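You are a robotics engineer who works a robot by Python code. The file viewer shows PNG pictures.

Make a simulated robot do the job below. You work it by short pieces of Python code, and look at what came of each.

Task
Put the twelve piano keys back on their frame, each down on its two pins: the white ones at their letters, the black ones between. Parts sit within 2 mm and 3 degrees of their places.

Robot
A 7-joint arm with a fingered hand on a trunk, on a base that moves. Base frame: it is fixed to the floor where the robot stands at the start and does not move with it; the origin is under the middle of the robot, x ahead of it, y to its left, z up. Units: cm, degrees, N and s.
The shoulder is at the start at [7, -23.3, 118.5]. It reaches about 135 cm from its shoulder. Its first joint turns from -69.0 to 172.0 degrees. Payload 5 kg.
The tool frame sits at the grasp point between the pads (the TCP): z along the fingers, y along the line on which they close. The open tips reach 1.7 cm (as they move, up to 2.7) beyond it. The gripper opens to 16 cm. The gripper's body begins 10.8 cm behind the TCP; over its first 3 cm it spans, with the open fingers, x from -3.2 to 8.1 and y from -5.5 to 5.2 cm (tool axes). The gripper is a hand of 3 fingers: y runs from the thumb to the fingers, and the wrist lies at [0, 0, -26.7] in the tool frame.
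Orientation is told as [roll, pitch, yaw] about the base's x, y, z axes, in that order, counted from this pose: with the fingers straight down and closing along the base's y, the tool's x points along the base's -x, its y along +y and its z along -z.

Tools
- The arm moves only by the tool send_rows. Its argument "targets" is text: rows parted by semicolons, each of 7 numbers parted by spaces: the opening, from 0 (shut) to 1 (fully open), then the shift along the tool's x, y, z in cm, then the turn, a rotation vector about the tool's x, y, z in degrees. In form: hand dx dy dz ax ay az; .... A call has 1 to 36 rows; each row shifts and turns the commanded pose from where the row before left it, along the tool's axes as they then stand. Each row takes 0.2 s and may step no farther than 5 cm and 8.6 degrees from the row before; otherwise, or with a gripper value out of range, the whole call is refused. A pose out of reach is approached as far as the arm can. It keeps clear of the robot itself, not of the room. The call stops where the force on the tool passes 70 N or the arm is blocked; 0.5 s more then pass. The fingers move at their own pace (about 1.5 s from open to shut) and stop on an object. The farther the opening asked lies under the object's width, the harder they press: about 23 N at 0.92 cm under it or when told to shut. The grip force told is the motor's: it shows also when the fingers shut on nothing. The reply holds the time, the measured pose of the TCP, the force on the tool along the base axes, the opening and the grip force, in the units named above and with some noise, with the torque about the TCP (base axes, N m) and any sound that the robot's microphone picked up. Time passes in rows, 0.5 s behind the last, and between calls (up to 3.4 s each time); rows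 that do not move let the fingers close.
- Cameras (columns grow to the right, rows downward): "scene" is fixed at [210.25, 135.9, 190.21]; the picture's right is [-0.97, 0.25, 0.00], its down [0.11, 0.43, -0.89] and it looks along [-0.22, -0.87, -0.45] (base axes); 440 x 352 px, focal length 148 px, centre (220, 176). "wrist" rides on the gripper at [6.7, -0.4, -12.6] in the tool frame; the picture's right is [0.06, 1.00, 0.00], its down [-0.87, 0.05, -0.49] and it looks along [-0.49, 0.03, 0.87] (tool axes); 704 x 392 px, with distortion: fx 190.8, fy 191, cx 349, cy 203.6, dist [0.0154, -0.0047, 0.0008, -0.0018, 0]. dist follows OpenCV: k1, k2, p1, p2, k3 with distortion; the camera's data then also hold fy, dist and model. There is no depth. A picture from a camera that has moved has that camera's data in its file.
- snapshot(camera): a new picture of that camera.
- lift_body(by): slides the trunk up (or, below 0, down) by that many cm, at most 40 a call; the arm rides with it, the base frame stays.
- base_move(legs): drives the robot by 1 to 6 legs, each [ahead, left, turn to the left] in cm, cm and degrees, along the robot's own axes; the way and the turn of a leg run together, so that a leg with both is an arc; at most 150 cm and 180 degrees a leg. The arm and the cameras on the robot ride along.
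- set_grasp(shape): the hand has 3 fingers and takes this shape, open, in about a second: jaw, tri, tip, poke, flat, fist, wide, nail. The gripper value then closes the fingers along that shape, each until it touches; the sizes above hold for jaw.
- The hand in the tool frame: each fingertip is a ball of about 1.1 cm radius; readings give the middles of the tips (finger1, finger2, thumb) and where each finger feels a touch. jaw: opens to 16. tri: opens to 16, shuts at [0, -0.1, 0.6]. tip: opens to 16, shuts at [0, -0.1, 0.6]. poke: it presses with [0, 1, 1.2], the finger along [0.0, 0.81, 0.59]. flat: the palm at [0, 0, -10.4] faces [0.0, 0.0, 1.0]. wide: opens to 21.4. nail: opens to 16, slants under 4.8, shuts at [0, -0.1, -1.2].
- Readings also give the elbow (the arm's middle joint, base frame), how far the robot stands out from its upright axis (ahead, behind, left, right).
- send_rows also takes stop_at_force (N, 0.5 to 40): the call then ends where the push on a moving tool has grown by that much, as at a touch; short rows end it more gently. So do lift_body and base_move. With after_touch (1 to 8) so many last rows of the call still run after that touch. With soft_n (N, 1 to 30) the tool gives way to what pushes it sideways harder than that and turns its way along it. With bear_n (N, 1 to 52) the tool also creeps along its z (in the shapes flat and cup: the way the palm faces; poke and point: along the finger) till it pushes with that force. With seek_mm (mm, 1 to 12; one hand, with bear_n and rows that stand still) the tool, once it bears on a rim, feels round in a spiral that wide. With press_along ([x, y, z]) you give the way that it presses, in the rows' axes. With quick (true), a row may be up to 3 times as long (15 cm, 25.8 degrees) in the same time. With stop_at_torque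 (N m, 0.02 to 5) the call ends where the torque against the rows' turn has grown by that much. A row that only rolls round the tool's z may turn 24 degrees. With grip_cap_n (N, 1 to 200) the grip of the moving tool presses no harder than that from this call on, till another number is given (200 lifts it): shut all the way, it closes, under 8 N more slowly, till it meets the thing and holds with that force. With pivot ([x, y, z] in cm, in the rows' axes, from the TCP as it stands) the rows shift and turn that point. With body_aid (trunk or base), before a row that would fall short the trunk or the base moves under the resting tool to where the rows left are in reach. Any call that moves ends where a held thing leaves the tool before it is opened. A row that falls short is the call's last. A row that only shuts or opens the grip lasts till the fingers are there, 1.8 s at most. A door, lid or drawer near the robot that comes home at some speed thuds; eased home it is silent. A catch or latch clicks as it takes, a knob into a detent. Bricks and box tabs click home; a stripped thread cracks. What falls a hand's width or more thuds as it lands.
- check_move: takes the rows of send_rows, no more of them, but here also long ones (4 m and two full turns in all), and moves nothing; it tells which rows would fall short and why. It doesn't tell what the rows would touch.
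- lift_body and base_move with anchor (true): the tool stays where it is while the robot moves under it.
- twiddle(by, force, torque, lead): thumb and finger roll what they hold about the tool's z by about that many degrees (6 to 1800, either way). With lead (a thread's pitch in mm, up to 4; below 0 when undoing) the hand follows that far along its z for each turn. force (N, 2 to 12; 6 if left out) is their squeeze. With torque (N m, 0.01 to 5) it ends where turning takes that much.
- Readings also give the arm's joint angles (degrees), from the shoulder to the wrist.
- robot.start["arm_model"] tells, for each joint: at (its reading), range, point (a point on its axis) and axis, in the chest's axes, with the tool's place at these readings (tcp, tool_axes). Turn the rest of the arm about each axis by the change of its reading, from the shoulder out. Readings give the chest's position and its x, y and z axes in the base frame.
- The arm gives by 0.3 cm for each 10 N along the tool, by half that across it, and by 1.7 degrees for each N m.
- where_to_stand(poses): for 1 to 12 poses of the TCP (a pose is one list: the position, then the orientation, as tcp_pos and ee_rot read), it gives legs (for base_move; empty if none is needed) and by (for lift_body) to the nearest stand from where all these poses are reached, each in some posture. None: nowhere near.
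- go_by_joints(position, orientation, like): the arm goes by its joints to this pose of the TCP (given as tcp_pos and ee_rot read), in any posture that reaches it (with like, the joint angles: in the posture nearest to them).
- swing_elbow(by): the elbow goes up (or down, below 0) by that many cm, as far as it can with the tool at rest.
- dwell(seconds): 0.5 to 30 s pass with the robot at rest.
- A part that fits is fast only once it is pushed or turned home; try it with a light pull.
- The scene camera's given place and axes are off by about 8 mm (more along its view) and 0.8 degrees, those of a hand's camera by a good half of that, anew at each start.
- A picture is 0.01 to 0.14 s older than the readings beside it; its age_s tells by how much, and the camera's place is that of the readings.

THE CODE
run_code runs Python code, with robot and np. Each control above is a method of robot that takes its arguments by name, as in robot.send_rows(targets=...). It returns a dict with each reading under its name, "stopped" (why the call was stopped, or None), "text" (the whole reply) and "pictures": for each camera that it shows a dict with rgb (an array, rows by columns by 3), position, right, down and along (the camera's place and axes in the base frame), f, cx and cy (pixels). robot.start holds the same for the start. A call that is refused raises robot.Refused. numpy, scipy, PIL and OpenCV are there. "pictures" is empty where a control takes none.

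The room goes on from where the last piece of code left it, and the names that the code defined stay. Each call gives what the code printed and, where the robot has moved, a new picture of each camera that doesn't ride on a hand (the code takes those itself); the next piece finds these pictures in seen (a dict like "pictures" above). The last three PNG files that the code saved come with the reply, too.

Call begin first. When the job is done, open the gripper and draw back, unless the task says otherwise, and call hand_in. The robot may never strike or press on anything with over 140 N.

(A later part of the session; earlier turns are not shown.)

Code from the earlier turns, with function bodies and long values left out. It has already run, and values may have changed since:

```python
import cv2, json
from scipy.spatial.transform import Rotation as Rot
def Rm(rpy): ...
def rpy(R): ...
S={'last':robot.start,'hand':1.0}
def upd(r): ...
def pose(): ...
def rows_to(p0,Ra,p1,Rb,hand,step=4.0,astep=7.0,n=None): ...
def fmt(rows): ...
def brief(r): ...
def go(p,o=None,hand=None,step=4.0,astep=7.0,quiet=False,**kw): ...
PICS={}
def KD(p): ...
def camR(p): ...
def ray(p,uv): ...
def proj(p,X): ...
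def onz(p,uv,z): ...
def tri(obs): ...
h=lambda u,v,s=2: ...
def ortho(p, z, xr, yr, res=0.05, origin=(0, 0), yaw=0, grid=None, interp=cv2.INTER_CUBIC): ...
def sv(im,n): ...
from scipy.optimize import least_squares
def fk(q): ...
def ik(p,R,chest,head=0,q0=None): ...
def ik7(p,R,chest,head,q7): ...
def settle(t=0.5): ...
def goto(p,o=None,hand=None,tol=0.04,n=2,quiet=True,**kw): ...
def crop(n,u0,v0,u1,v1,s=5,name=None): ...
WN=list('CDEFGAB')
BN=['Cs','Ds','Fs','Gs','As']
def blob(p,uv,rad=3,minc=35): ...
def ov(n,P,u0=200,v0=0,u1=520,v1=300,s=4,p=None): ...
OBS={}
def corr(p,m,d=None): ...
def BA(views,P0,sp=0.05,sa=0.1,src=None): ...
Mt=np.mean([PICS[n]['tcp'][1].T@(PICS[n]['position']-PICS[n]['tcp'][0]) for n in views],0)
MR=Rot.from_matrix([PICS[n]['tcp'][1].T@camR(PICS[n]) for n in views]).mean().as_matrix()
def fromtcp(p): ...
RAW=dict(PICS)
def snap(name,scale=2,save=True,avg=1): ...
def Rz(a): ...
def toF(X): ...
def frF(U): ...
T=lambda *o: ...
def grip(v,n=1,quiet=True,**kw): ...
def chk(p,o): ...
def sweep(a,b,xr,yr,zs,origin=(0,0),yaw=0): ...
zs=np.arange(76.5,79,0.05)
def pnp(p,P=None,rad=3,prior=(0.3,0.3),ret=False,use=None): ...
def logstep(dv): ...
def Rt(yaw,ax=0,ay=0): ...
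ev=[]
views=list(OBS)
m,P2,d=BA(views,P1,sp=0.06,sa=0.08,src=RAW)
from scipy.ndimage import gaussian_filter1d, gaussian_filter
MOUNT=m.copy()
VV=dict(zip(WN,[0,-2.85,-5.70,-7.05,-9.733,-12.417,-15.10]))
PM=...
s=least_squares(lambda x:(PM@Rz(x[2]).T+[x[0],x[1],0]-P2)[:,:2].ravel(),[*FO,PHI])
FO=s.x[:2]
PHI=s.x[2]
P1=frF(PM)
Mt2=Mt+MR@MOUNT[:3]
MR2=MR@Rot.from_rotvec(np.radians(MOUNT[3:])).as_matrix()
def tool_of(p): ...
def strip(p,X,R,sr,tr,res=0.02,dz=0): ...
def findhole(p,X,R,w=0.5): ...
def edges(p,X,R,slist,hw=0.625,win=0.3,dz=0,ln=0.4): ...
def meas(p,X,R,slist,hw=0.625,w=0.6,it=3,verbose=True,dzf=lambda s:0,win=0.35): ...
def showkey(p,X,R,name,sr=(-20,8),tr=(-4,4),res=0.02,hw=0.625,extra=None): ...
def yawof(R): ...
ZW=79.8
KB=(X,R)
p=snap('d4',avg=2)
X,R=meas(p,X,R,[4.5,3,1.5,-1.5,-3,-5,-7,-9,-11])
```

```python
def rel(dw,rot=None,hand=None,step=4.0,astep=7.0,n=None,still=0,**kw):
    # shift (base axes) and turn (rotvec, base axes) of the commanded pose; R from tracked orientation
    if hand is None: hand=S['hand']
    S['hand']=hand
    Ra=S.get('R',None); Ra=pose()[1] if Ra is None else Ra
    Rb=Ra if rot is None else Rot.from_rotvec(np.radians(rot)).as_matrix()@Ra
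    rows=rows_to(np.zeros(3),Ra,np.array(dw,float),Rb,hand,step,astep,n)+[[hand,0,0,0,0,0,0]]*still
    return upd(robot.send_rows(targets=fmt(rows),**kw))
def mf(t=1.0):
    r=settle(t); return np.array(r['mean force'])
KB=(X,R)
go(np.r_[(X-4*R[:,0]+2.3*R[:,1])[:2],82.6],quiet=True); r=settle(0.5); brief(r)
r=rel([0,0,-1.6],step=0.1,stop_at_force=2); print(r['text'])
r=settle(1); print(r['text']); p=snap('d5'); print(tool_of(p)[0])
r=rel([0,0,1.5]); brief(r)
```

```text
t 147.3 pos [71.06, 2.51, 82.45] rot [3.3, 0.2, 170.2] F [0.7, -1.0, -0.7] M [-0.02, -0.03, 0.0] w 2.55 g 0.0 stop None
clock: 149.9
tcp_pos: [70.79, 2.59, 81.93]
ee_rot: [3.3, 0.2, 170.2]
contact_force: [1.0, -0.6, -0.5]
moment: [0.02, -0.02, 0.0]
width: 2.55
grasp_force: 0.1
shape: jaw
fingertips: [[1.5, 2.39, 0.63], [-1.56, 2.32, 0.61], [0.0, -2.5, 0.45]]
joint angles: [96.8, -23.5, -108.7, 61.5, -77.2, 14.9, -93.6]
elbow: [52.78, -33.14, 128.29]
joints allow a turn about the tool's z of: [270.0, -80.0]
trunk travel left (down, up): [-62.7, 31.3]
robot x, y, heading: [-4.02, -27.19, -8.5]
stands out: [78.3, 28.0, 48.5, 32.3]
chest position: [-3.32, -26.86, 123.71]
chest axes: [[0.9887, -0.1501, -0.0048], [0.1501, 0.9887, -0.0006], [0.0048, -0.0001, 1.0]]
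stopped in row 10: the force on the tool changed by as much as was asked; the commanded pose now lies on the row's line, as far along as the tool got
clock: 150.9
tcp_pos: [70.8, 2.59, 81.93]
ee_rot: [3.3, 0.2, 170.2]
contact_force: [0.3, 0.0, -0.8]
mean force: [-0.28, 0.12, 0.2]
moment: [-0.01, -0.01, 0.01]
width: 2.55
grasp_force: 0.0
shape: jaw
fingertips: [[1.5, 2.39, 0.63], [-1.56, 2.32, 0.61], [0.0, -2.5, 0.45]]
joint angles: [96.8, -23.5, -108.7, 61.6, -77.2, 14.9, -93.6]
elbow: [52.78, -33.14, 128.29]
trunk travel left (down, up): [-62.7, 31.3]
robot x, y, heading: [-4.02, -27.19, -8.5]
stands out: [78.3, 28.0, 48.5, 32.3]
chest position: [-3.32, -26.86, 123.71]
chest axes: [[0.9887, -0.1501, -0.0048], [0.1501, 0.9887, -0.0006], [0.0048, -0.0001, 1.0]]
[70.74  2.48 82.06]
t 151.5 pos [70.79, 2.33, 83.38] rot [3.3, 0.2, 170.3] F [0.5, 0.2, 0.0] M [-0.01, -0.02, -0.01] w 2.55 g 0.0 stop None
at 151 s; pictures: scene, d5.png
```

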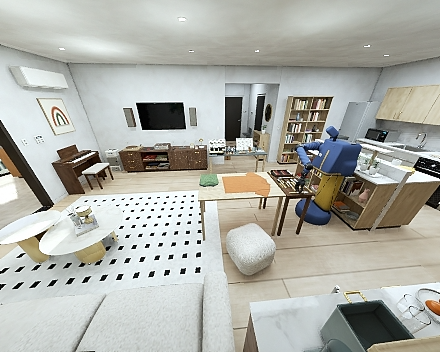

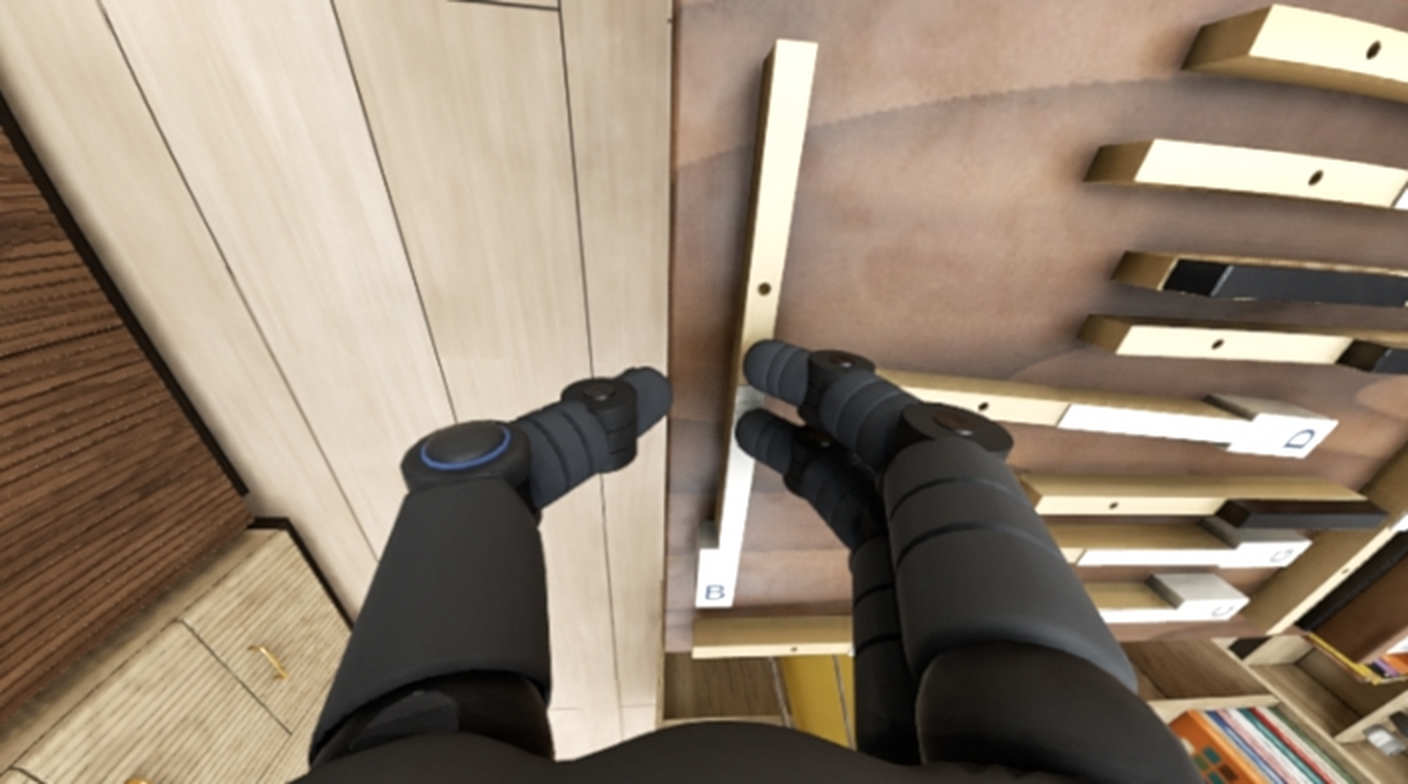

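```python
r=rel([0,0,-1.3],still=2)
for i in range(8):
    r=rel([0,0,-0.08],still=4); F=r.get('mean force'); print(r['tcp_pos'],F,r.get('touch'))
    if F[2]>2.5: break
r=rel([0,0,1.8]); brief(r)
```

```text
[70.98, 2.52, 82.24] [0.11, -0.13, 0.24] None
[70.89, 2.53, 82.0] [0.15, -0.26, -0.22] None
[70.83, 2.58, 82.03] [0.07, -0.27, 0.16] [None, [-2.01, 2.23, 1.93], None]
[70.82, 2.56, 82.01] [0.18, 0.04, 0.94] [None, [-1.75, 2.18, 1.95], None]
[70.77, 2.48, 81.95] [0.54, -0.25, 3.21] [None, [-1.58, 2.09, 1.78], None]
t 158.4 pos [70.93, 2.36, 83.53] rot [3.3, 0.4, 170.3] F [0.0, -0.6, 0.9] M [0.01, 0.02, -0.01] w 2.57 g 0.1 stop None
at 158 s; pictures: scene
```

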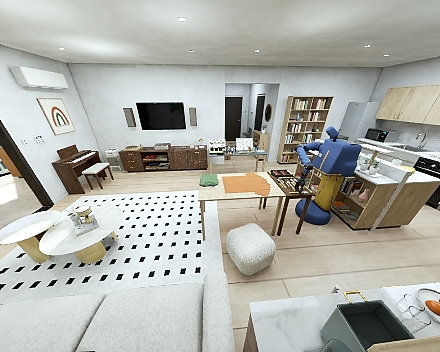

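```python
X,R=KB
go(np.r_[(X-4*R[:,0])[:2],83.0],Rt(yawof(R)+180,-3),quiet=True); settle(0.5)
def servo_pick(X,R,sg,z,slist,name='t',hw=0.625,**kw):
    p=snap(name,save=False); X2,R2=meas(p,X,R,slist,hw,verbose=False,**kw); t,Rt_=tool_of(p)
    tgt=np.r_[(X2+sg*R2[:,0])[:2],z]; dy=(yawof(R2)-yawof(Rt_)+180)%360-180
    return X2,R2,tgt-t,dy,t
X2,R2,dw,dy,t=servo_pick(X,R,-4,80.3,[4.5,3,1.5,-1.5,-7,-9,-11]); print(X2,yawof(R2),dw,dy,t)
r=rel(dw*[1,1,0],[0,0,dy],still=2); r=rel(dw*[0,0,1],step=0.5,still=3,stop_at_force=5); brief(r)
X2,R2,dw,dy,t=servo_pick(X,R,-4,80.3,[4.5,3,1.5,-1.5,-9,-11]); print(X2,yawof(R2),dw,dy,t)
snap('g0')
```

```text
[74.29 -0.33 79.8 ] -9.399796809149866 [-0.01  0.05 -2.78] -0.16386857326321547 [70.35  0.28 83.08]
t 162.1 pos [70.35, 0.51, 80.24] rot [2.7, -0.3, 170.7] F [-0.1, 0.1, 0.0] M [0.0, 0.04, 0.0] w 2.57 g 0.1 stop None
[74.36 -0.29 79.8 ] -9.3856882066954 [ 0.12 -0.11  0.12] -0.15654934668739884 [70.29  0.47 80.18]
at 162 s; pictures: scene, g0.png
```

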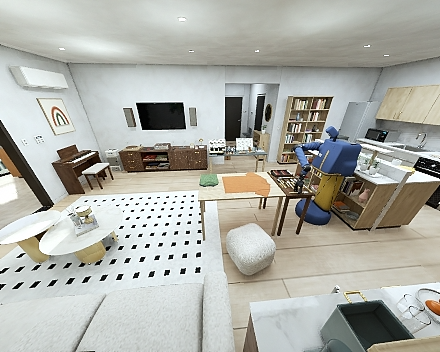

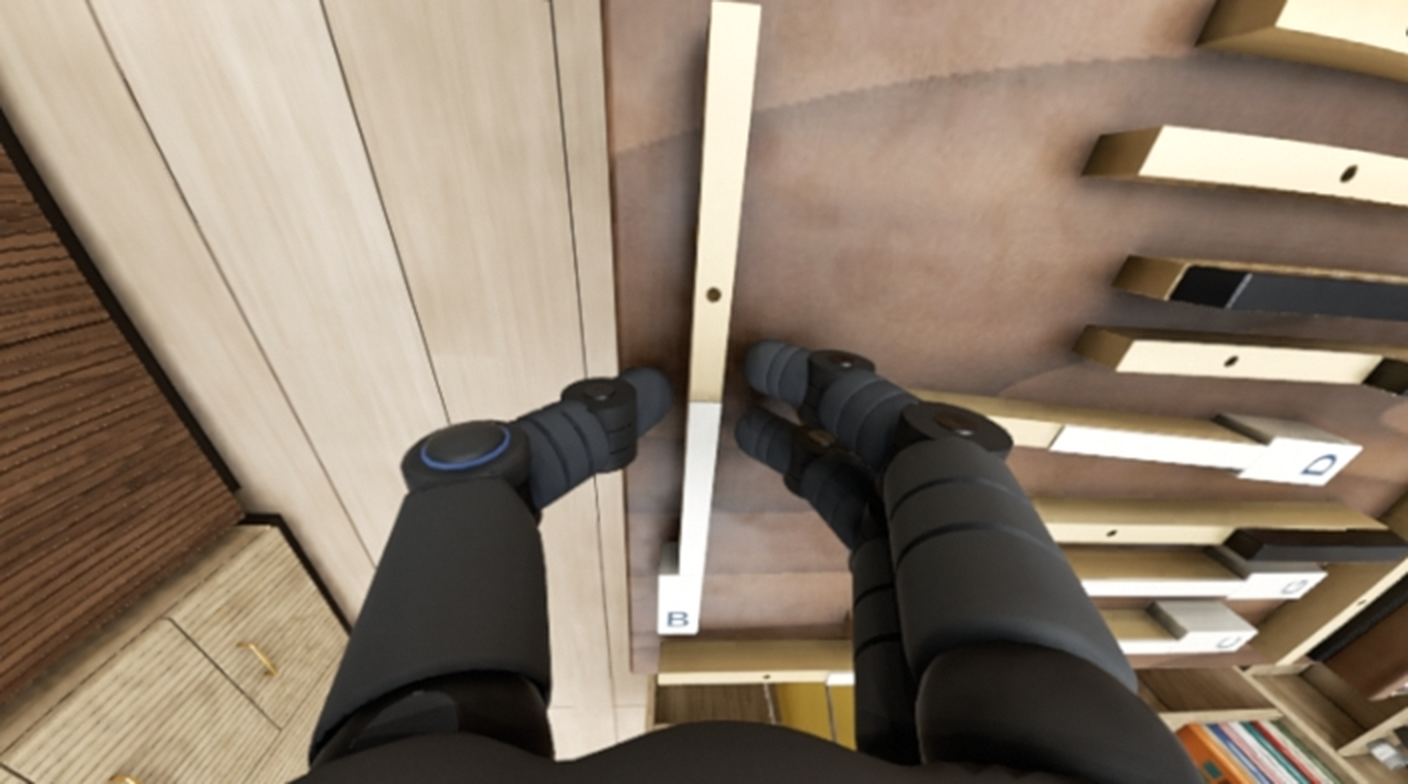

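```python
r=rel([0.05,-0.05,0.1],still=3)
p0=snap('g0',save=False,avg=2)
r=grip(0.0,3,grip_cap_n=10); r=settle(1); print(r['text'])
p1=snap('g1',avg=2)
SL=[6,4.5,3,1.5,-1,-8,-9.5,-11,-12.5]
Xa,Ra=meas(p0,X2,R2,SL); Xb,Rb=meas(p1,X2,R2,SL); print(Xa,yawof(Ra),Xb,yawof(Rb))
sv(np.vstack([showkey(p0,Xa,Ra,None,tr=(-3,3)),showkey(p1,Xb,Rb,None,tr=(-3,3))]),'k')
```

```text
clock: 165.6
tcp_pos: [70.24, 0.49, 80.2]
ee_rot: [2.7, -0.2, 170.7]
contact_force: [-0.6, 0.6, -1.0]
mean force: [0.0, 0.09, 0.17]
moment: [0.01, 0.02, 0.01]
width: 0.82
grasp_force: 10.1
shape: jaw
fingertips: [[1.51, 1.45, 0.59], [-1.52, 1.5, 0.59], [0.06, -1.57, 0.48]]
touch: [[1.46, 0.59, 0.64], [-1.5, 0.63, 0.63], [0.0, -0.59, 0.49]]
joint angles: [98.0, -21.1, -112.1, 66.6, -72.4, 16.4, -90.9]
elbow: [53.16, -35.28, 129.43]
trunk travel left (down, up): [-62.7, 31.3]
robot x, y, heading: [-4.02, -27.19, -8.5]
stands out: [78.3, 28.0, 45.6, 32.2]
chest position: [-3.29, -26.91, 123.7]
chest axes: [[0.9887, -0.1501, -0.0049], [0.1501, 0.9887, -0.0005], [0.0049, -0.0003, 1.0]]
hole dia 0.47 contrast 173, line off 0.006, widths [1.26 1.25 1.25 1.27 1.28 1.29 1.31 1.32 1.31] res [-0.   -0.   -0.    0.    0.01 -0.01 -0.    0.01 -0.  ]
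hole dia 0.47 contrast 164, line off 0.010, widths [1.26 1.27 1.26 1.27 1.29 1.29 1.32 1.31 1.31] res [-0.   -0.    0.    0.    0.   -0.01  0.    0.01 -0.  ]
[74.26 -0.19 79.8 ] -9.394260532432614 [74.23 -0.29 79.8 ] -9.524973559769942
at 166 s; pictures: scene, g1.png, k.png
```

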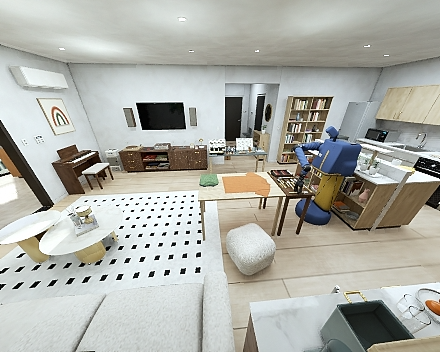

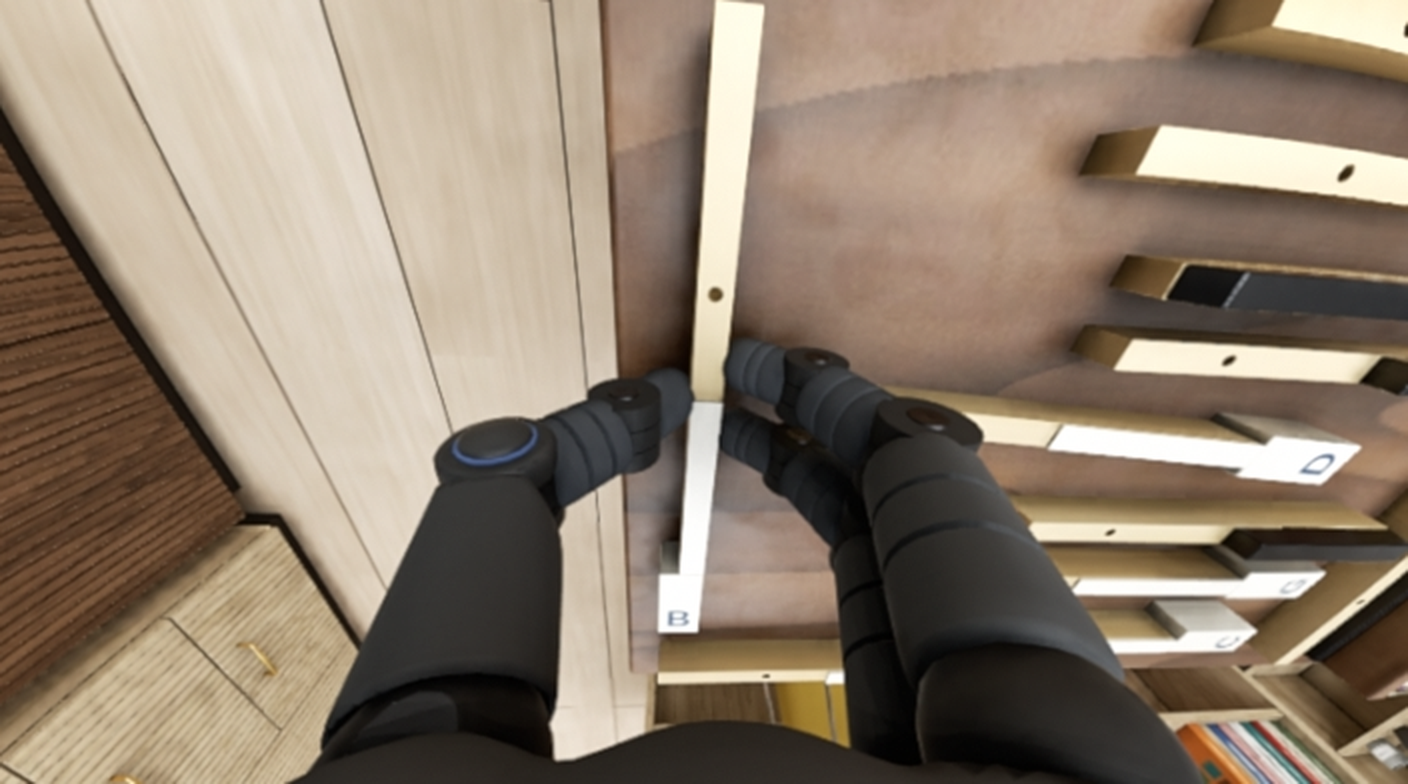

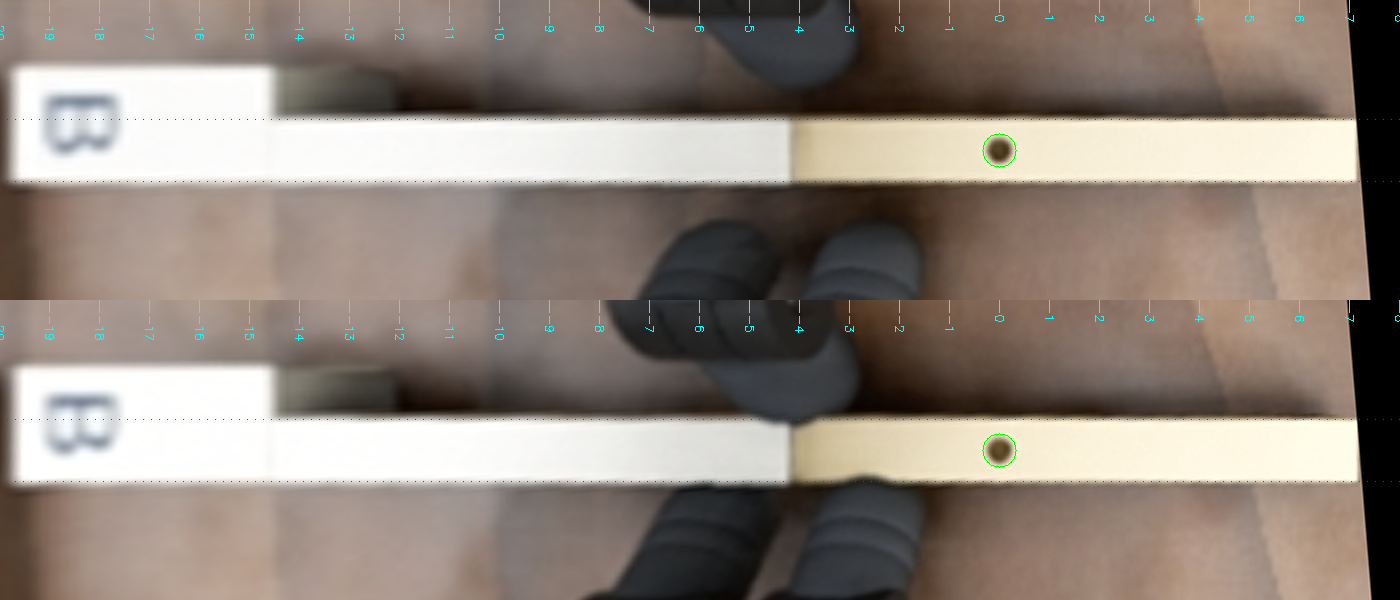

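```python
ZW=80.05
def along_edge(p,X,R,s0,sg,dz=0,t0=0,win=0.8,ch=None,hw=0.3):
    im,ss,ts=strip(p,X,R,(s0-win-0.5,s0+win+0.5),(t0-hw,t0+hw),dz=dz)
    uv=proj(p,[X+(s0+e)*R[:,0]+t0*R[:,1]+dz*R[:,2] for e in (-0.15,0.15)])
    if uv[:,1].min()<1: return None
    g=im.astype(float); g=(g.mean(2) if ch is None else g[...,ch]).mean(1)
    gr=sg*gaussian_filter1d(g,2,order=1)   # sg=+1: brighter toward the front
    y=np.where(np.abs(ss-s0)<win,gr,-1e9); i=y.argmax(); wv=np.clip(gr-0.5*y[i],0,None)*(np.abs(ss-ss[i])<0.4)
    return wv@ss/wv.sum()
WF=[(7.0,1,0,None),(-4.0,1,0.2,2),(-19.0,-1,0.2,None)]
def fitpose(p,X,R,SL,F=WF,prior=(0.3,0.7),hw=0.625,dzf=lambda s:0.2*(s<-4),verbose=True,w=0.6):
    X=np.array(X,float);R=R.copy();X0=X.copy();R00=R.copy()
    for it in range(3):
        X,R=meas(p,X,R,SL,hw,it=2 if it==0 else 1,verbose=verbose and it==2,dzf=dzf,w=w if it==0 else 0.2)
        c=(p['position']-X)@R; ob=[(0,0,0.,0.5)]
        for s0,sg,dz,ch in F:
            e=along_edge(p,X,R,s0,sg,dz,ch=ch)
            if e is not None: ob.append((s0,dz,e,1.))
        h0=(X-X0)@R[:,2]; a0=np.degrees(np.arcsin(R[:,0]@R00[:,2]))
        def f(x):
            a=np.radians(x[2]);o=[]
            for s0,dz,e,sd in ob:
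                ps=x[0]+s0*np.cos(a)-dz*np.sin(a);pz=x[1]+s0*np.sin(a)+dz*np.cos(a)
                o.append((np.arctan2(ps-c[0],c[2]-pz)-np.arctan2(e-c[0],c[2]-dz))*191/0.2/sd)
            return np.r_[o,(x[1]+h0)/prior[0],(x[2]+a0)/prior[1]]
        s=least_squares(f,[0,0,0]);x=s.x
        X=X+x[0]*R[:,0]+x[1]*R[:,2]+c[1]*x[1]/c[2]*R[:,1]; R=R@Rot.from_euler('y',-x[2],degrees=True).as_matrix()
    if verbose: print('along',[round(o[2],2) for o in ob],'res',s.fun)
    return X,R
def pitchof(R): return np.degrees(np.arcsin(R[2,0]))   # + : back end up
def rollof(R): return np.degrees(np.arcsin(R[2,1]))
for n in ['d0','d4','d5','g0','g1']:
    X,R=fitpose(PICS[n],np.r_[Xa[:2],ZW],Ra,[5,3,1.5,-1,-8,-9.5,-11] if n!='d5' else [5,3,1.5,-9.5,-11,-12.5],prior=(1,3)); print(n,X,yawof(R),pitchof(R))
def tocam(p,X,R): C=camR(p); return C.T@(X-p['position']),C.T@R
def fromcam(p,Xc,Rc): C=camR(p); return p['position']+C@Xc,C@Rc
HK=tocam(PICS['g1'],X,R)
r=rel([0,0,3],step=0.6); r=rel([0,0,5],step=1.5,still=3); print(r['text'])
p=snap('g2',avg=2); X,R=fitpose(p,*fromcam(p,*HK),SL,prior=(1,3)); print(X,yawof(R),pitchof(R),tocam(p,X,R)[0]-HK[0])
```

```text
hole dia 0.38 contrast 215, line off 0.010, widths [1.25 1.26 1.27 1.26 1.32 1.32 1.33] res [ 0.    0.   -0.    0.01 -0.   -0.01  0.01]
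along [0.0, np.float64(6.98), np.float64(-4.04), np.float64(-19.0)] res [-0.77  0.45  1.26 -0.17 -0.06  0.04]
d0 [74.4  -0.27 79.99] -9.421351521421133 0.12314274343948878
hole dia 0.44 contrast 176, line off 0.011, widths [1.24 1.24 1.26 1.28 1.27 1.25 1.29] res [-0.01  0.    0.    0.   -0.    0.   -0.  ]
along [0.0, np.float64(7.0), np.float64(-4.01), np.float64(-19.0)] res [-0.15  0.09  0.27 -0.05 -0.18  0.03]
d4 [74.42 -0.31 79.87] -9.437591386996727 0.0886579707010331
hole dia 0.45 contrast 185, line off 0.017, widths [1.24 1.24 1.24 1.28 1.27 1.27] res [-0.  0. -0. -0.  0.  0.]
along [0.0, np.float64(6.99), np.float64(-4.03), np.float64(-18.99)] res [-0.6   0.35  1.11 -0.25  0.01 -0.02]
d5 [74.4  -0.37 80.06] -9.586316108714385 -0.05707525705965907
hole dia 0.46 contrast 174, line off 0.011, widths [1.23 1.23 1.24 1.25 1.25 1.26 1.29] res [ 0.   -0.   -0.    0.   -0.01 -0.    0.01]
along [0.0, np.float64(-4.0), np.float64(-19.0)] res [-0.    0.01 -0.    0.06  0.02]
g0 [74.34 -0.17 80.11] -9.480697277917365 0.05158653606204045
hole dia 0.46 contrast 165, line off 0.014, widths [1.23 1.22 1.24 1.26 1.25 1.26 1.27] res [ 0.    0.    0.   -0.   -0.01  0.    0.01]
along [0.0, np.float64(-4.0), np.float64(-19.0)] res [-0.01  0.02 -0.01  0.12  0.1 ]
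g1 [74.32 -0.26 80.17] -9.586586603713034 0.2864961514315907
clock: 168.4
tcp_pos: [70.44, 0.47, 88.25]
ee_rot: [2.7, -0.2, 170.7]
contact_force: [-1.2, 0.4, -0.3]
mean force: [-0.2, 0.28, 0.08]
moment: [-0.02, -0.02, 0.0]
width: 0.82
grasp_force: 10.0
shape: jaw
fingertips: [[1.51, 1.45, 0.59], [-1.52, 1.5, 0.59], [0.06, -1.57, 0.48]]
touch: [[1.56, 0.54, 0.58], [-1.53, 0.65, 0.67], [-0.07, -0.61, 0.57]]
joint angles: [105.7, -20.8, -111.4, 69.1, -72.5, 23.0, -89.2]
elbow: [52.27, -35.44, 135.75]
joints allow a turn about the tool's z of: [260.0, -90.0]
trunk travel left (down, up): [-62.7, 31.3]
robot x, y, heading: [-4.02, -27.19, -8.5]
stands out: [78.3, 28.0, 45.7, 32.2]
chest position: [-3.27, -26.88, 123.46]
chest axes: [[0.9887, -0.1501, -0.0048], [0.1501, 0.9887, -0.0005], [0.0048, -0.0002, 1.0]]
hole dia 0.44 contrast 201, line off 0.007, widths [1.21 1.22 1.21 1.22 1.23 1.22 1.21 1.27 1.27] res [ 0.   -0.   -0.   -0.    0.   -0.01 -0.    0.    0.  ]
along [0.0, np.float64(-4.0), np.float64(-19.0)] res [-0.  0. -0. -0.  0.]
[74.36 -0.26 88.06] -9.671894836362839 0.3747376529241247 [-0.  0.  0.]
at 168 s; pictures: scene, g2.png
```

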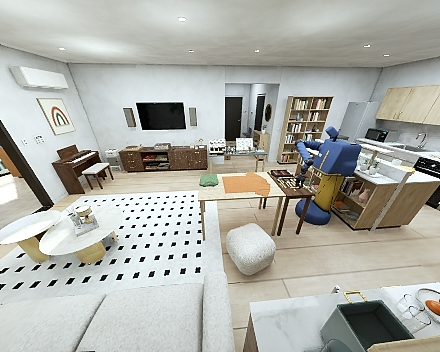

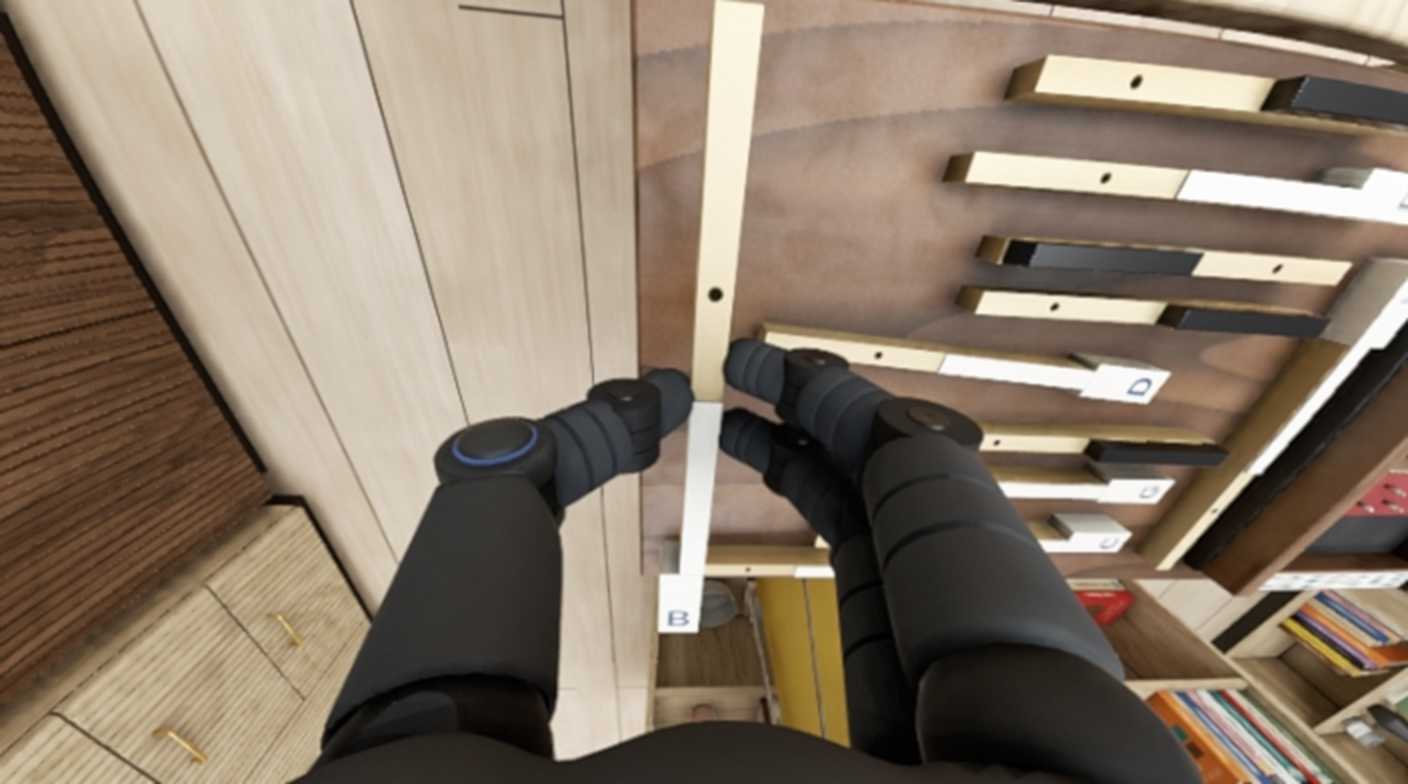

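```python
def pnp2(p,use=None,prior=(0.15,0.12),rad=3,P=None):
    P=P1 if P is None else P
    q=p; d_=np.zeros(6)
    for it in range(2):
        g=proj(q,P); ob={i:b for i,b in ((i,blob(p,u,rad=rad if it==0 else 2)) for i,u in enumerate(g) if use is None or i in use) if b is not None}
        if it==1: ob={i:b for i,b in ob.items() if np.linalg.norm(b-g[i])<0.7}
        ii=list(ob); U=np.array([ob[i] for i in ii])
        if len(ii)<3: return p,ii,9
        f=lambda d:np.r_[((proj(corr(p,np.zeros(6),d),P[ii])-U)/0.17).ravel(),d[:3]/prior[0],d[3:]/prior[1]]
        s=least_squares(f,d_,loss='soft_l1',f_scale=1.5); d_=s.x; q=corr(p,np.zeros(6),d_)
    q['d']=d_
    return q,ii,0.17*np.sqrt(np.mean(s.fun[:-6]**2))
CUR={}
def state(name='s',show=False,verbose=False,avg=2):
    global HK
    p=snap(name,save=False,avg=avg); q,ii,e=pnp2(p,use=CUR.get('use')); PICS[name]=q
    X,R=fitpose(q,*fromcam(q,*HK),CUR['SL'],F=CUR['F'],dzf=CUR['dzf'],hw=CUR['hw'],verbose=verbose,w=0.3,prior=(0.15,0.5))
    hk=tocam(q,X,R); slip=R.T@(X-fromcam(q,*HK)[0]); srot=np.degrees(Rot.from_matrix(HK[1].T@hk[1]).as_rotvec()); HK=hk
    S['R']=tool_of(q)[1]
    n=CUR['n']; b=toF(X-2.05*R[:,2])-[CUR['u'],VV[n],0]; fr=toF(X-2.05*R[:,2]-CUR['L']*R[:,0])-[CUR['u']-CUR['L'],VV[n],0]
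    st=dict(X=X,R=R,b=b,f=fr,yaw=yawof(R)-PHI,pitch=pitchof(R),roll=rollof(R),tool=tool_of(q)[0],p=q,ii=ii)
    print('hole',b,'front',fr,'yaw %.2f pitch %.2f roll %.2f'%(st['yaw'],st['pitch'],st['roll']),'| pins',len(ii),'%.2f'%e,'| slip',slip,srot)
    if show: view(st)
    return st
def view(st,name='v',box=(200,0,520,330),s=4):
    q=st['p'];u0,v0,u1,v1=box; im=crop_p(q,*box,s)
    for i,u in enumerate(proj(q,P1)):
        c=((u-[u0,v0]+.5)*s-.5); cv2.circle(im,(int(c[0]*16),int(c[1]*16)),9*16,(0,255,0) if i in st['ii'] else (0,160,255),1,cv2.LINE_AA,4)
    sv(im,name)
def crop_p(p,u0,v0,u1,v1,s): return cv2.resize(np.ascontiguousarray(p['rgb'][v0:v1,u0:u1]),None,fx=s,fy=s,interpolation=cv2.INTER_CUBIC)
def setkey(n):
    if n in WN: CUR.update(n=n,u=0,L=11.5,SL=[6,4.5,3,1.5,-1,-8,-9.5,-11,-12.5],F=WF,dzf=lambda s:0.2*(s<-4),hw=0.615)
def keymove(st,zb,du=0,dv=0,yaw=0,pitch=0,roll=0,gain=1,**kw):
    # move so that the hole's lower mouth is at (pin+du,dv,zb) with the given attitude
    n=CUR['n']; Rg=Rz(PHI+yaw)@Rot.from_euler('y',-pitch,degrees=True).as_matrix()@Rot.from_euler('x',roll,degrees=True).as_matrix()
    dR=Rg@st['R'].T; B=st['X']-2.05*st['R'][:,2]; Bg=frF([CUR['u']+du,VV[n]+dv,zb])
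    tn=Bg+dR@(st['tool']-B); kw.setdefault('still',3)
    return rel(gain*(tn-st['tool']),gain*np.degrees(Rot.from_matrix(dR).as_rotvec()),**kw)
setkey('B')
p=PICS['g2']; S['R']=tool_of(p)[1]; st=dict(X=X,R=R,tool=tool_of(p)[0])
r=keymove(st,86.5,step=2.5); brief(r); settle(0.5)
st=state(verbose=True)
r=keymove(st,85.0,step=0.5); brief(r); settle(0.5)
st=state(show=True,verbose=True)
```

```text
t 175.2 pos [57.35, -63.85, 89.43] rot [3.1, -0.5, 170.8] F [0.9, -0.3, -0.6] M [0.02, -0.03, 0.03] w 0.82 g 9.8 stop None
hole dia 0.44 contrast 204, line off 0.019, widths [1.23 1.24 1.24 1.24 1.25 1.28 1.3  1.25 1.25] res [-0.   -0.    0.   -0.    0.01  0.01  0.02 -0.01 -0.02]
along [0.0, np.float64(-4.01), np.float64(-18.99)] res [-0.09  0.28 -0.18  0.04  0.66]
hole [ 0.08 -0.2  87.11] front [ 0.08 -0.22 87.05] yaw 0.09 pitch 0.29 roll -0.37 | pins 13 0.13 | slip [0.01 0.02 0.01] [ 0.   -0.33  0.21]
t 177.4 pos [57.47, -63.49, 87.12] rot [2.5, -0.5, 170.8] F [-0.3, 0.6, -0.1] M [-0.02, -0.05, -0.03] w 0.82 g 10.6 stop None
hole dia 0.44 contrast 202, line off 0.020, widths [1.22 1.24 1.25 1.25 1.26 1.26 1.29 1.3  1.26] res [-0.   -0.01  0.01  0.    0.   -0.    0.01  0.01 -0.02]
along [0.0, np.float64(-4.0), np.float64(-19.0)] res [-0.03  0.09 -0.04  0.08  0.11]
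hole [ 0.1   0.13 84.89] front [ 0.1   0.12 84.84] yaw 0.05 pitch 0.21 roll 0.23 | pins 14 0.18 | slip [0.   0.   0.01] [-0.   -0.06 -0.  ]
at 178 s; pictures: scene, v.png
```

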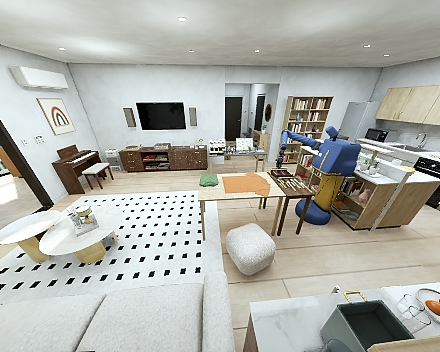

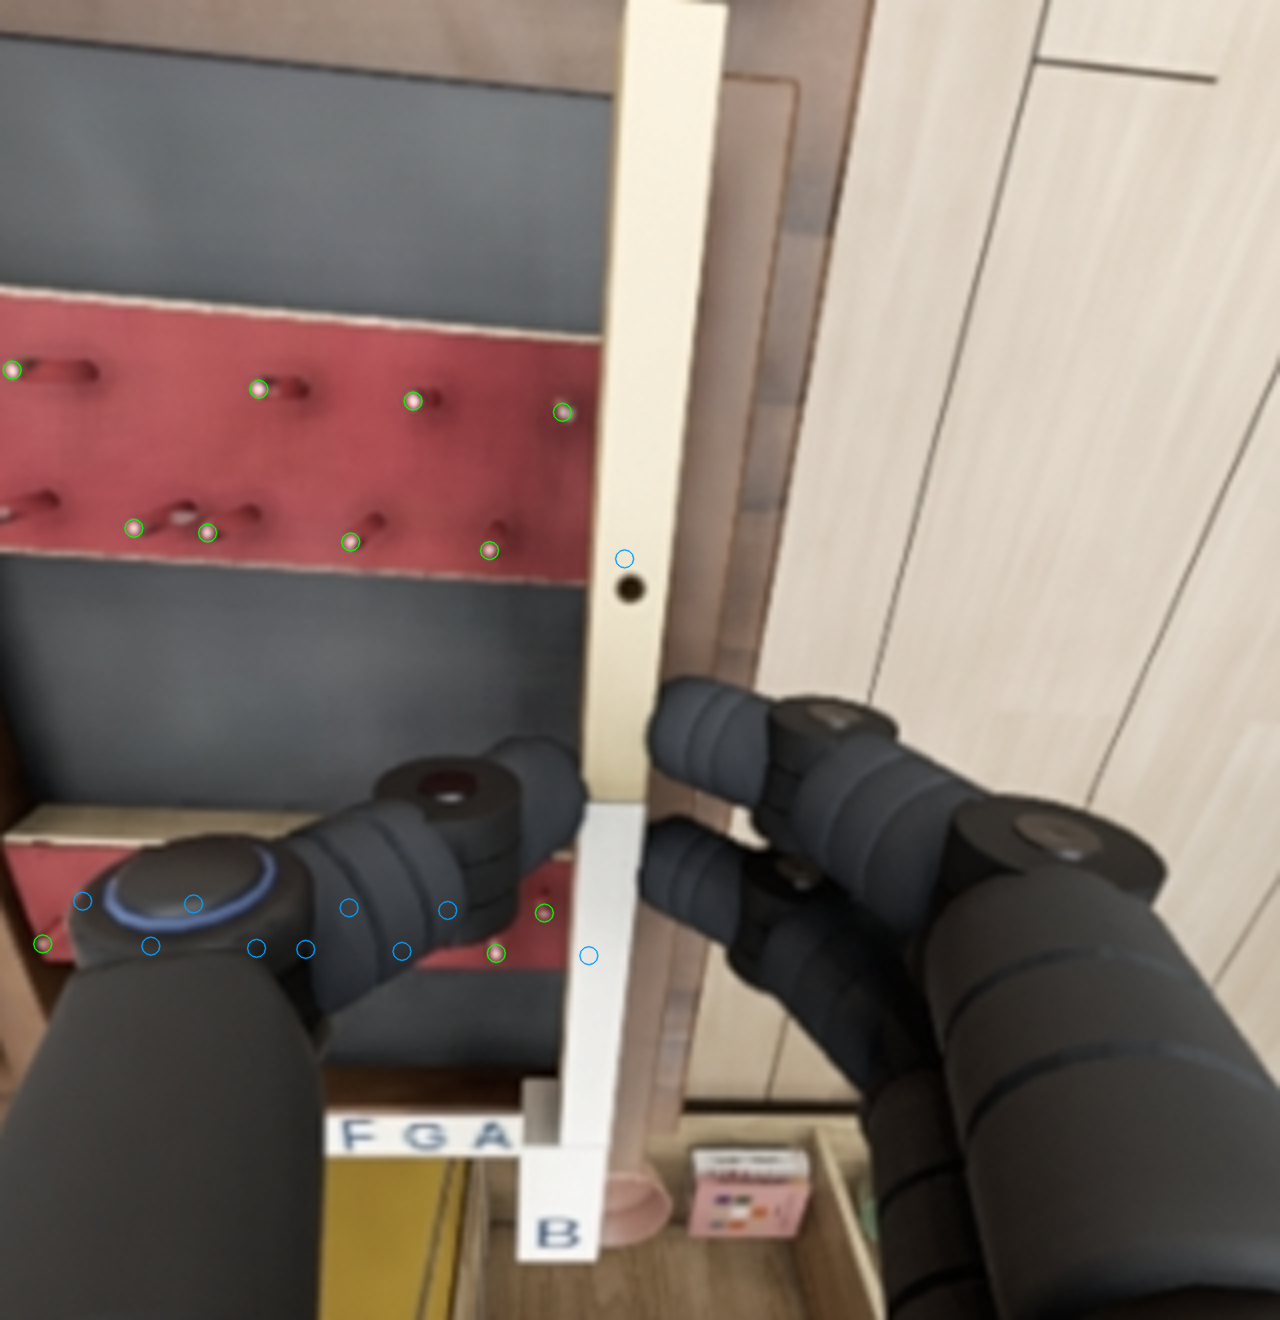

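```python
def align(zb,n=4,tol=0.04,**kw):
    st=state()
    for i in range(n):
        e=max(abs(st['b'][0]-kw.get('du',0)),abs(st['b'][1]-kw.get('dv',0)))
        if e<tol and abs(st['yaw']-kw.get('yaw',0))<0.12 and abs(st['b'][2]-zb)<0.15 and abs(st['pitch']-kw.get('pitch',0))<0.4 and abs(st['roll'])<0.4: break
        r=keymove(st,zb,step=0.5,gain=1.0 if i==0 else 0.8,**kw); st=state()
    return st
def FF(r): return np.array(r['mean force'])@Rz(PHI)
st=align(84.45)
F0=FF(settle(2)); print(F0)
for i in range(5):
    r=rel([0,0,-0.15],still=5); F=FF(r)-F0; print('F',F,'M',r['moment']); st=state(avg=1)
    if F[2]>1.2: break
view(st)
```

```text
hole [ 0.1   0.13 84.89] front [ 0.1   0.12 84.85] yaw 0.05 pitch 0.22 roll 0.23 | pins 14 0.19 | slip [0.   0.   0.01] [-0.   -0.02  0.  ]
hole [-0.12  0.02 84.37] front [-0.12  0.   84.4 ] yaw 0.08 pitch -0.16 roll 0.23 | pins 13 0.15 | slip [0.   0.   0.01] [-0.   -0.02  0.  ]
hole [-0.11 -0.02 84.43] front [-0.11 -0.09 84.42] yaw 0.36 pitch 0.03 roll -0.01 | pins 15 0.11 | slip [-0.01 -0.04  0.  ] [ 0.   -0.05  0.26]
hole [-0.01 -0.01 84.47] front [-0.01 -0.08 84.49] yaw 0.32 pitch -0.10 roll -0.04 | pins 13 0.10 | slip [0.   0.   0.01] [-0.   -0.01  0.  ]
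hole [ 0.1   0.06 84.41] front [ 0.1   0.1  84.42] yaw -0.18 pitch -0.03 roll 0.05 | pins 13 0.12 | slip [0.01 0.   0.01] [-0.   -0.01 -0.  ]
[-0.15  0.03 -0.47]
F [ 0.12  0.07 -0.09] M [-0.02, -0.02, -0.03]
hole [ 0.12  0.08 84.22] front [ 0.12  0.15 84.3 ] yaw -0.31 pitch -0.38 roll 0.19 | pins 14 0.12 | slip [ 0.01  0.01 -0.01] [ 0.    0.22 -0.15]
F [0.16 0.08 0.17] M [-0.01, -0.04, -0.01]
hole [ 0.05  0.02 84.03] front [ 0.05  0.08 84.07] yaw -0.31 pitch -0.19 roll 0.09 | pins 14 0.09 | slip [-0.   -0.   -0.01] [-0.    0.02  0.  ]
F [ 0.33 -0.17  0.2 ] M [0.0, -0.04, 0.01]
hole [ 0.06  0.03 83.88] front [ 0.06  0.08 83.91] yaw -0.26 pitch -0.15 roll 0.07 | pins 14 0.09 | slip [0.   0.01 0.01] [ 0.   -0.13  0.05]
F [ 0.15 -0.12  0.04] M [-0.01, -0.01, -0.01]
hole [ 0.06  0.04 83.8 ] front [ 0.06  0.11 83.86] yaw -0.34 pitch -0.32 roll 0.15 | pins 15 0.11 | slip [ 0. -0. -0.] [ 0.    0.08 -0.07]
F [ 0.26 -0.59  0.5 ] M [-0.03, 0.01, -0.02]
hole [ 0.06  0.02 83.62] front [ 0.06  0.17 83.65] yaw -0.72 pitch -0.15 roll 0.22 | pins 15 0.13 | slip [-0.01 -0.02 -0.01] [-0.   -0.12 -0.35]
at 190 s; pictures: scene, v.png
```

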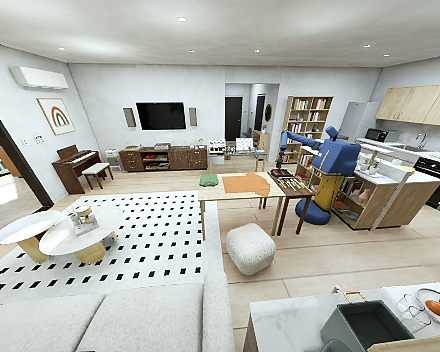

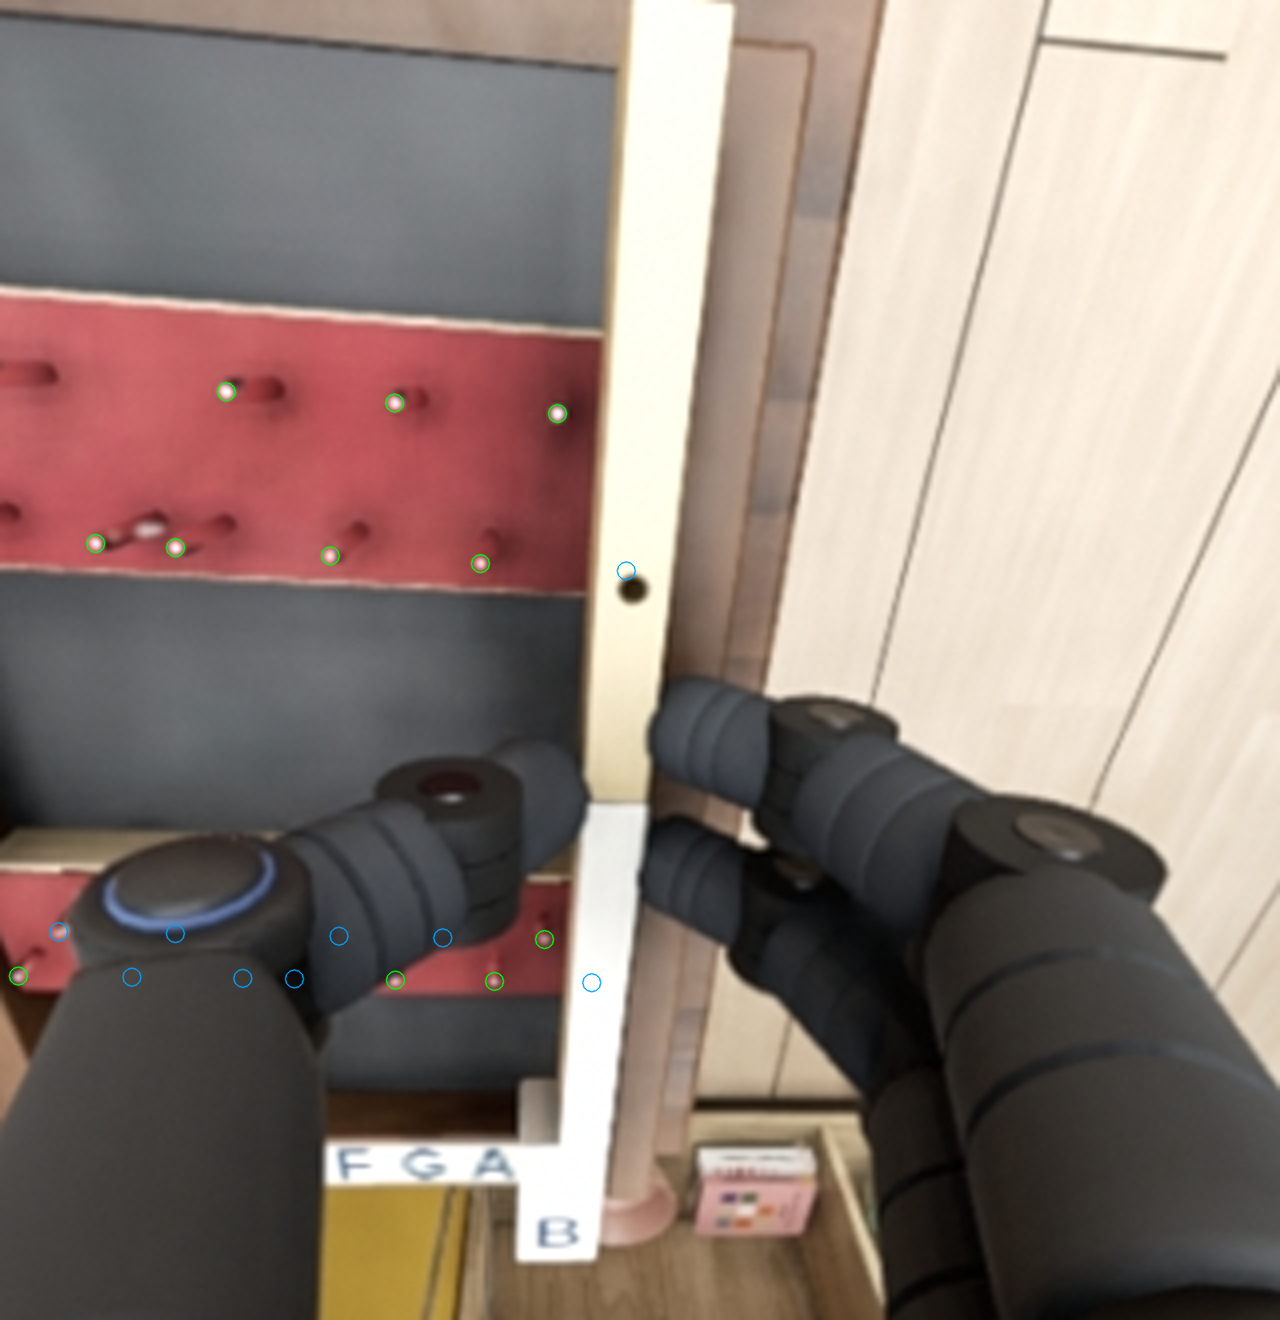

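```python
def relF(d,rot=None,**kw): return rel(Rz(PHI)@np.array(d,float),None if rot is None else Rz(PHI)@np.array(rot,float),**kw)
def stepF(d,rot=None,still=5,**kw):
    r=relF(d,rot,still=still,**kw); F=FF(r)-F0; print('F',F,'M',np.array(r['moment'])@Rz(PHI),r['stopped'] or ''); return state(avg=1),F
st,F=stepF([-0.03,-0.1,0])
for i in range(3):
    st,F=stepF([0,0,-0.25])
    if F[2]>1.5: break
view(st)
```

```text
F [ 0.04  0.02 -0.09] M [-0.01 -0.02  0.01] 
hole [ 0.01 -0.08 83.69] front [ 0.01 -0.03 83.69] yaw -0.24 pitch -0.01 roll 0.06 | pins 15 0.09 | slip [0.01 0.03 0.02] [ 0.   -0.02  0.43]
F [0.17 0.44 0.13] M [ 0.06 -0.01  0.01] 
hole [ 0.   -0.11 83.43] front [ 0.   -0.18 83.42] yaw 0.37 pitch 0.02 roll 0.14 | pins 15 0.18 | slip [-0.    0.04  0.01] [ 0.   -0.09  0.58]
F [-0.02 -0.02 -0.13] M [-0.03 -0.05  0.05] 
hole [ 0.02 -0.1  83.11] front [ 0.02 -0.14 83.12] yaw 0.19 pitch -0.06 roll -0.00 | pins 16 0.16 | slip [-0.   -0.02 -0.01] [ 0.    0.02 -0.17]
F [-0.07  0.02 -0.04] M [ 0.02 -0.02  0.03] 
hole [ 0.02 -0.08 82.89] front [ 0.02 -0.1  82.91] yaw 0.07 pitch -0.11 roll 0.21 | pins 14 0.19 | slip [ 0.   -0.01  0.  ] [ 0.    0.03 -0.09]
at 195 s; pictures: scene, v.png
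```

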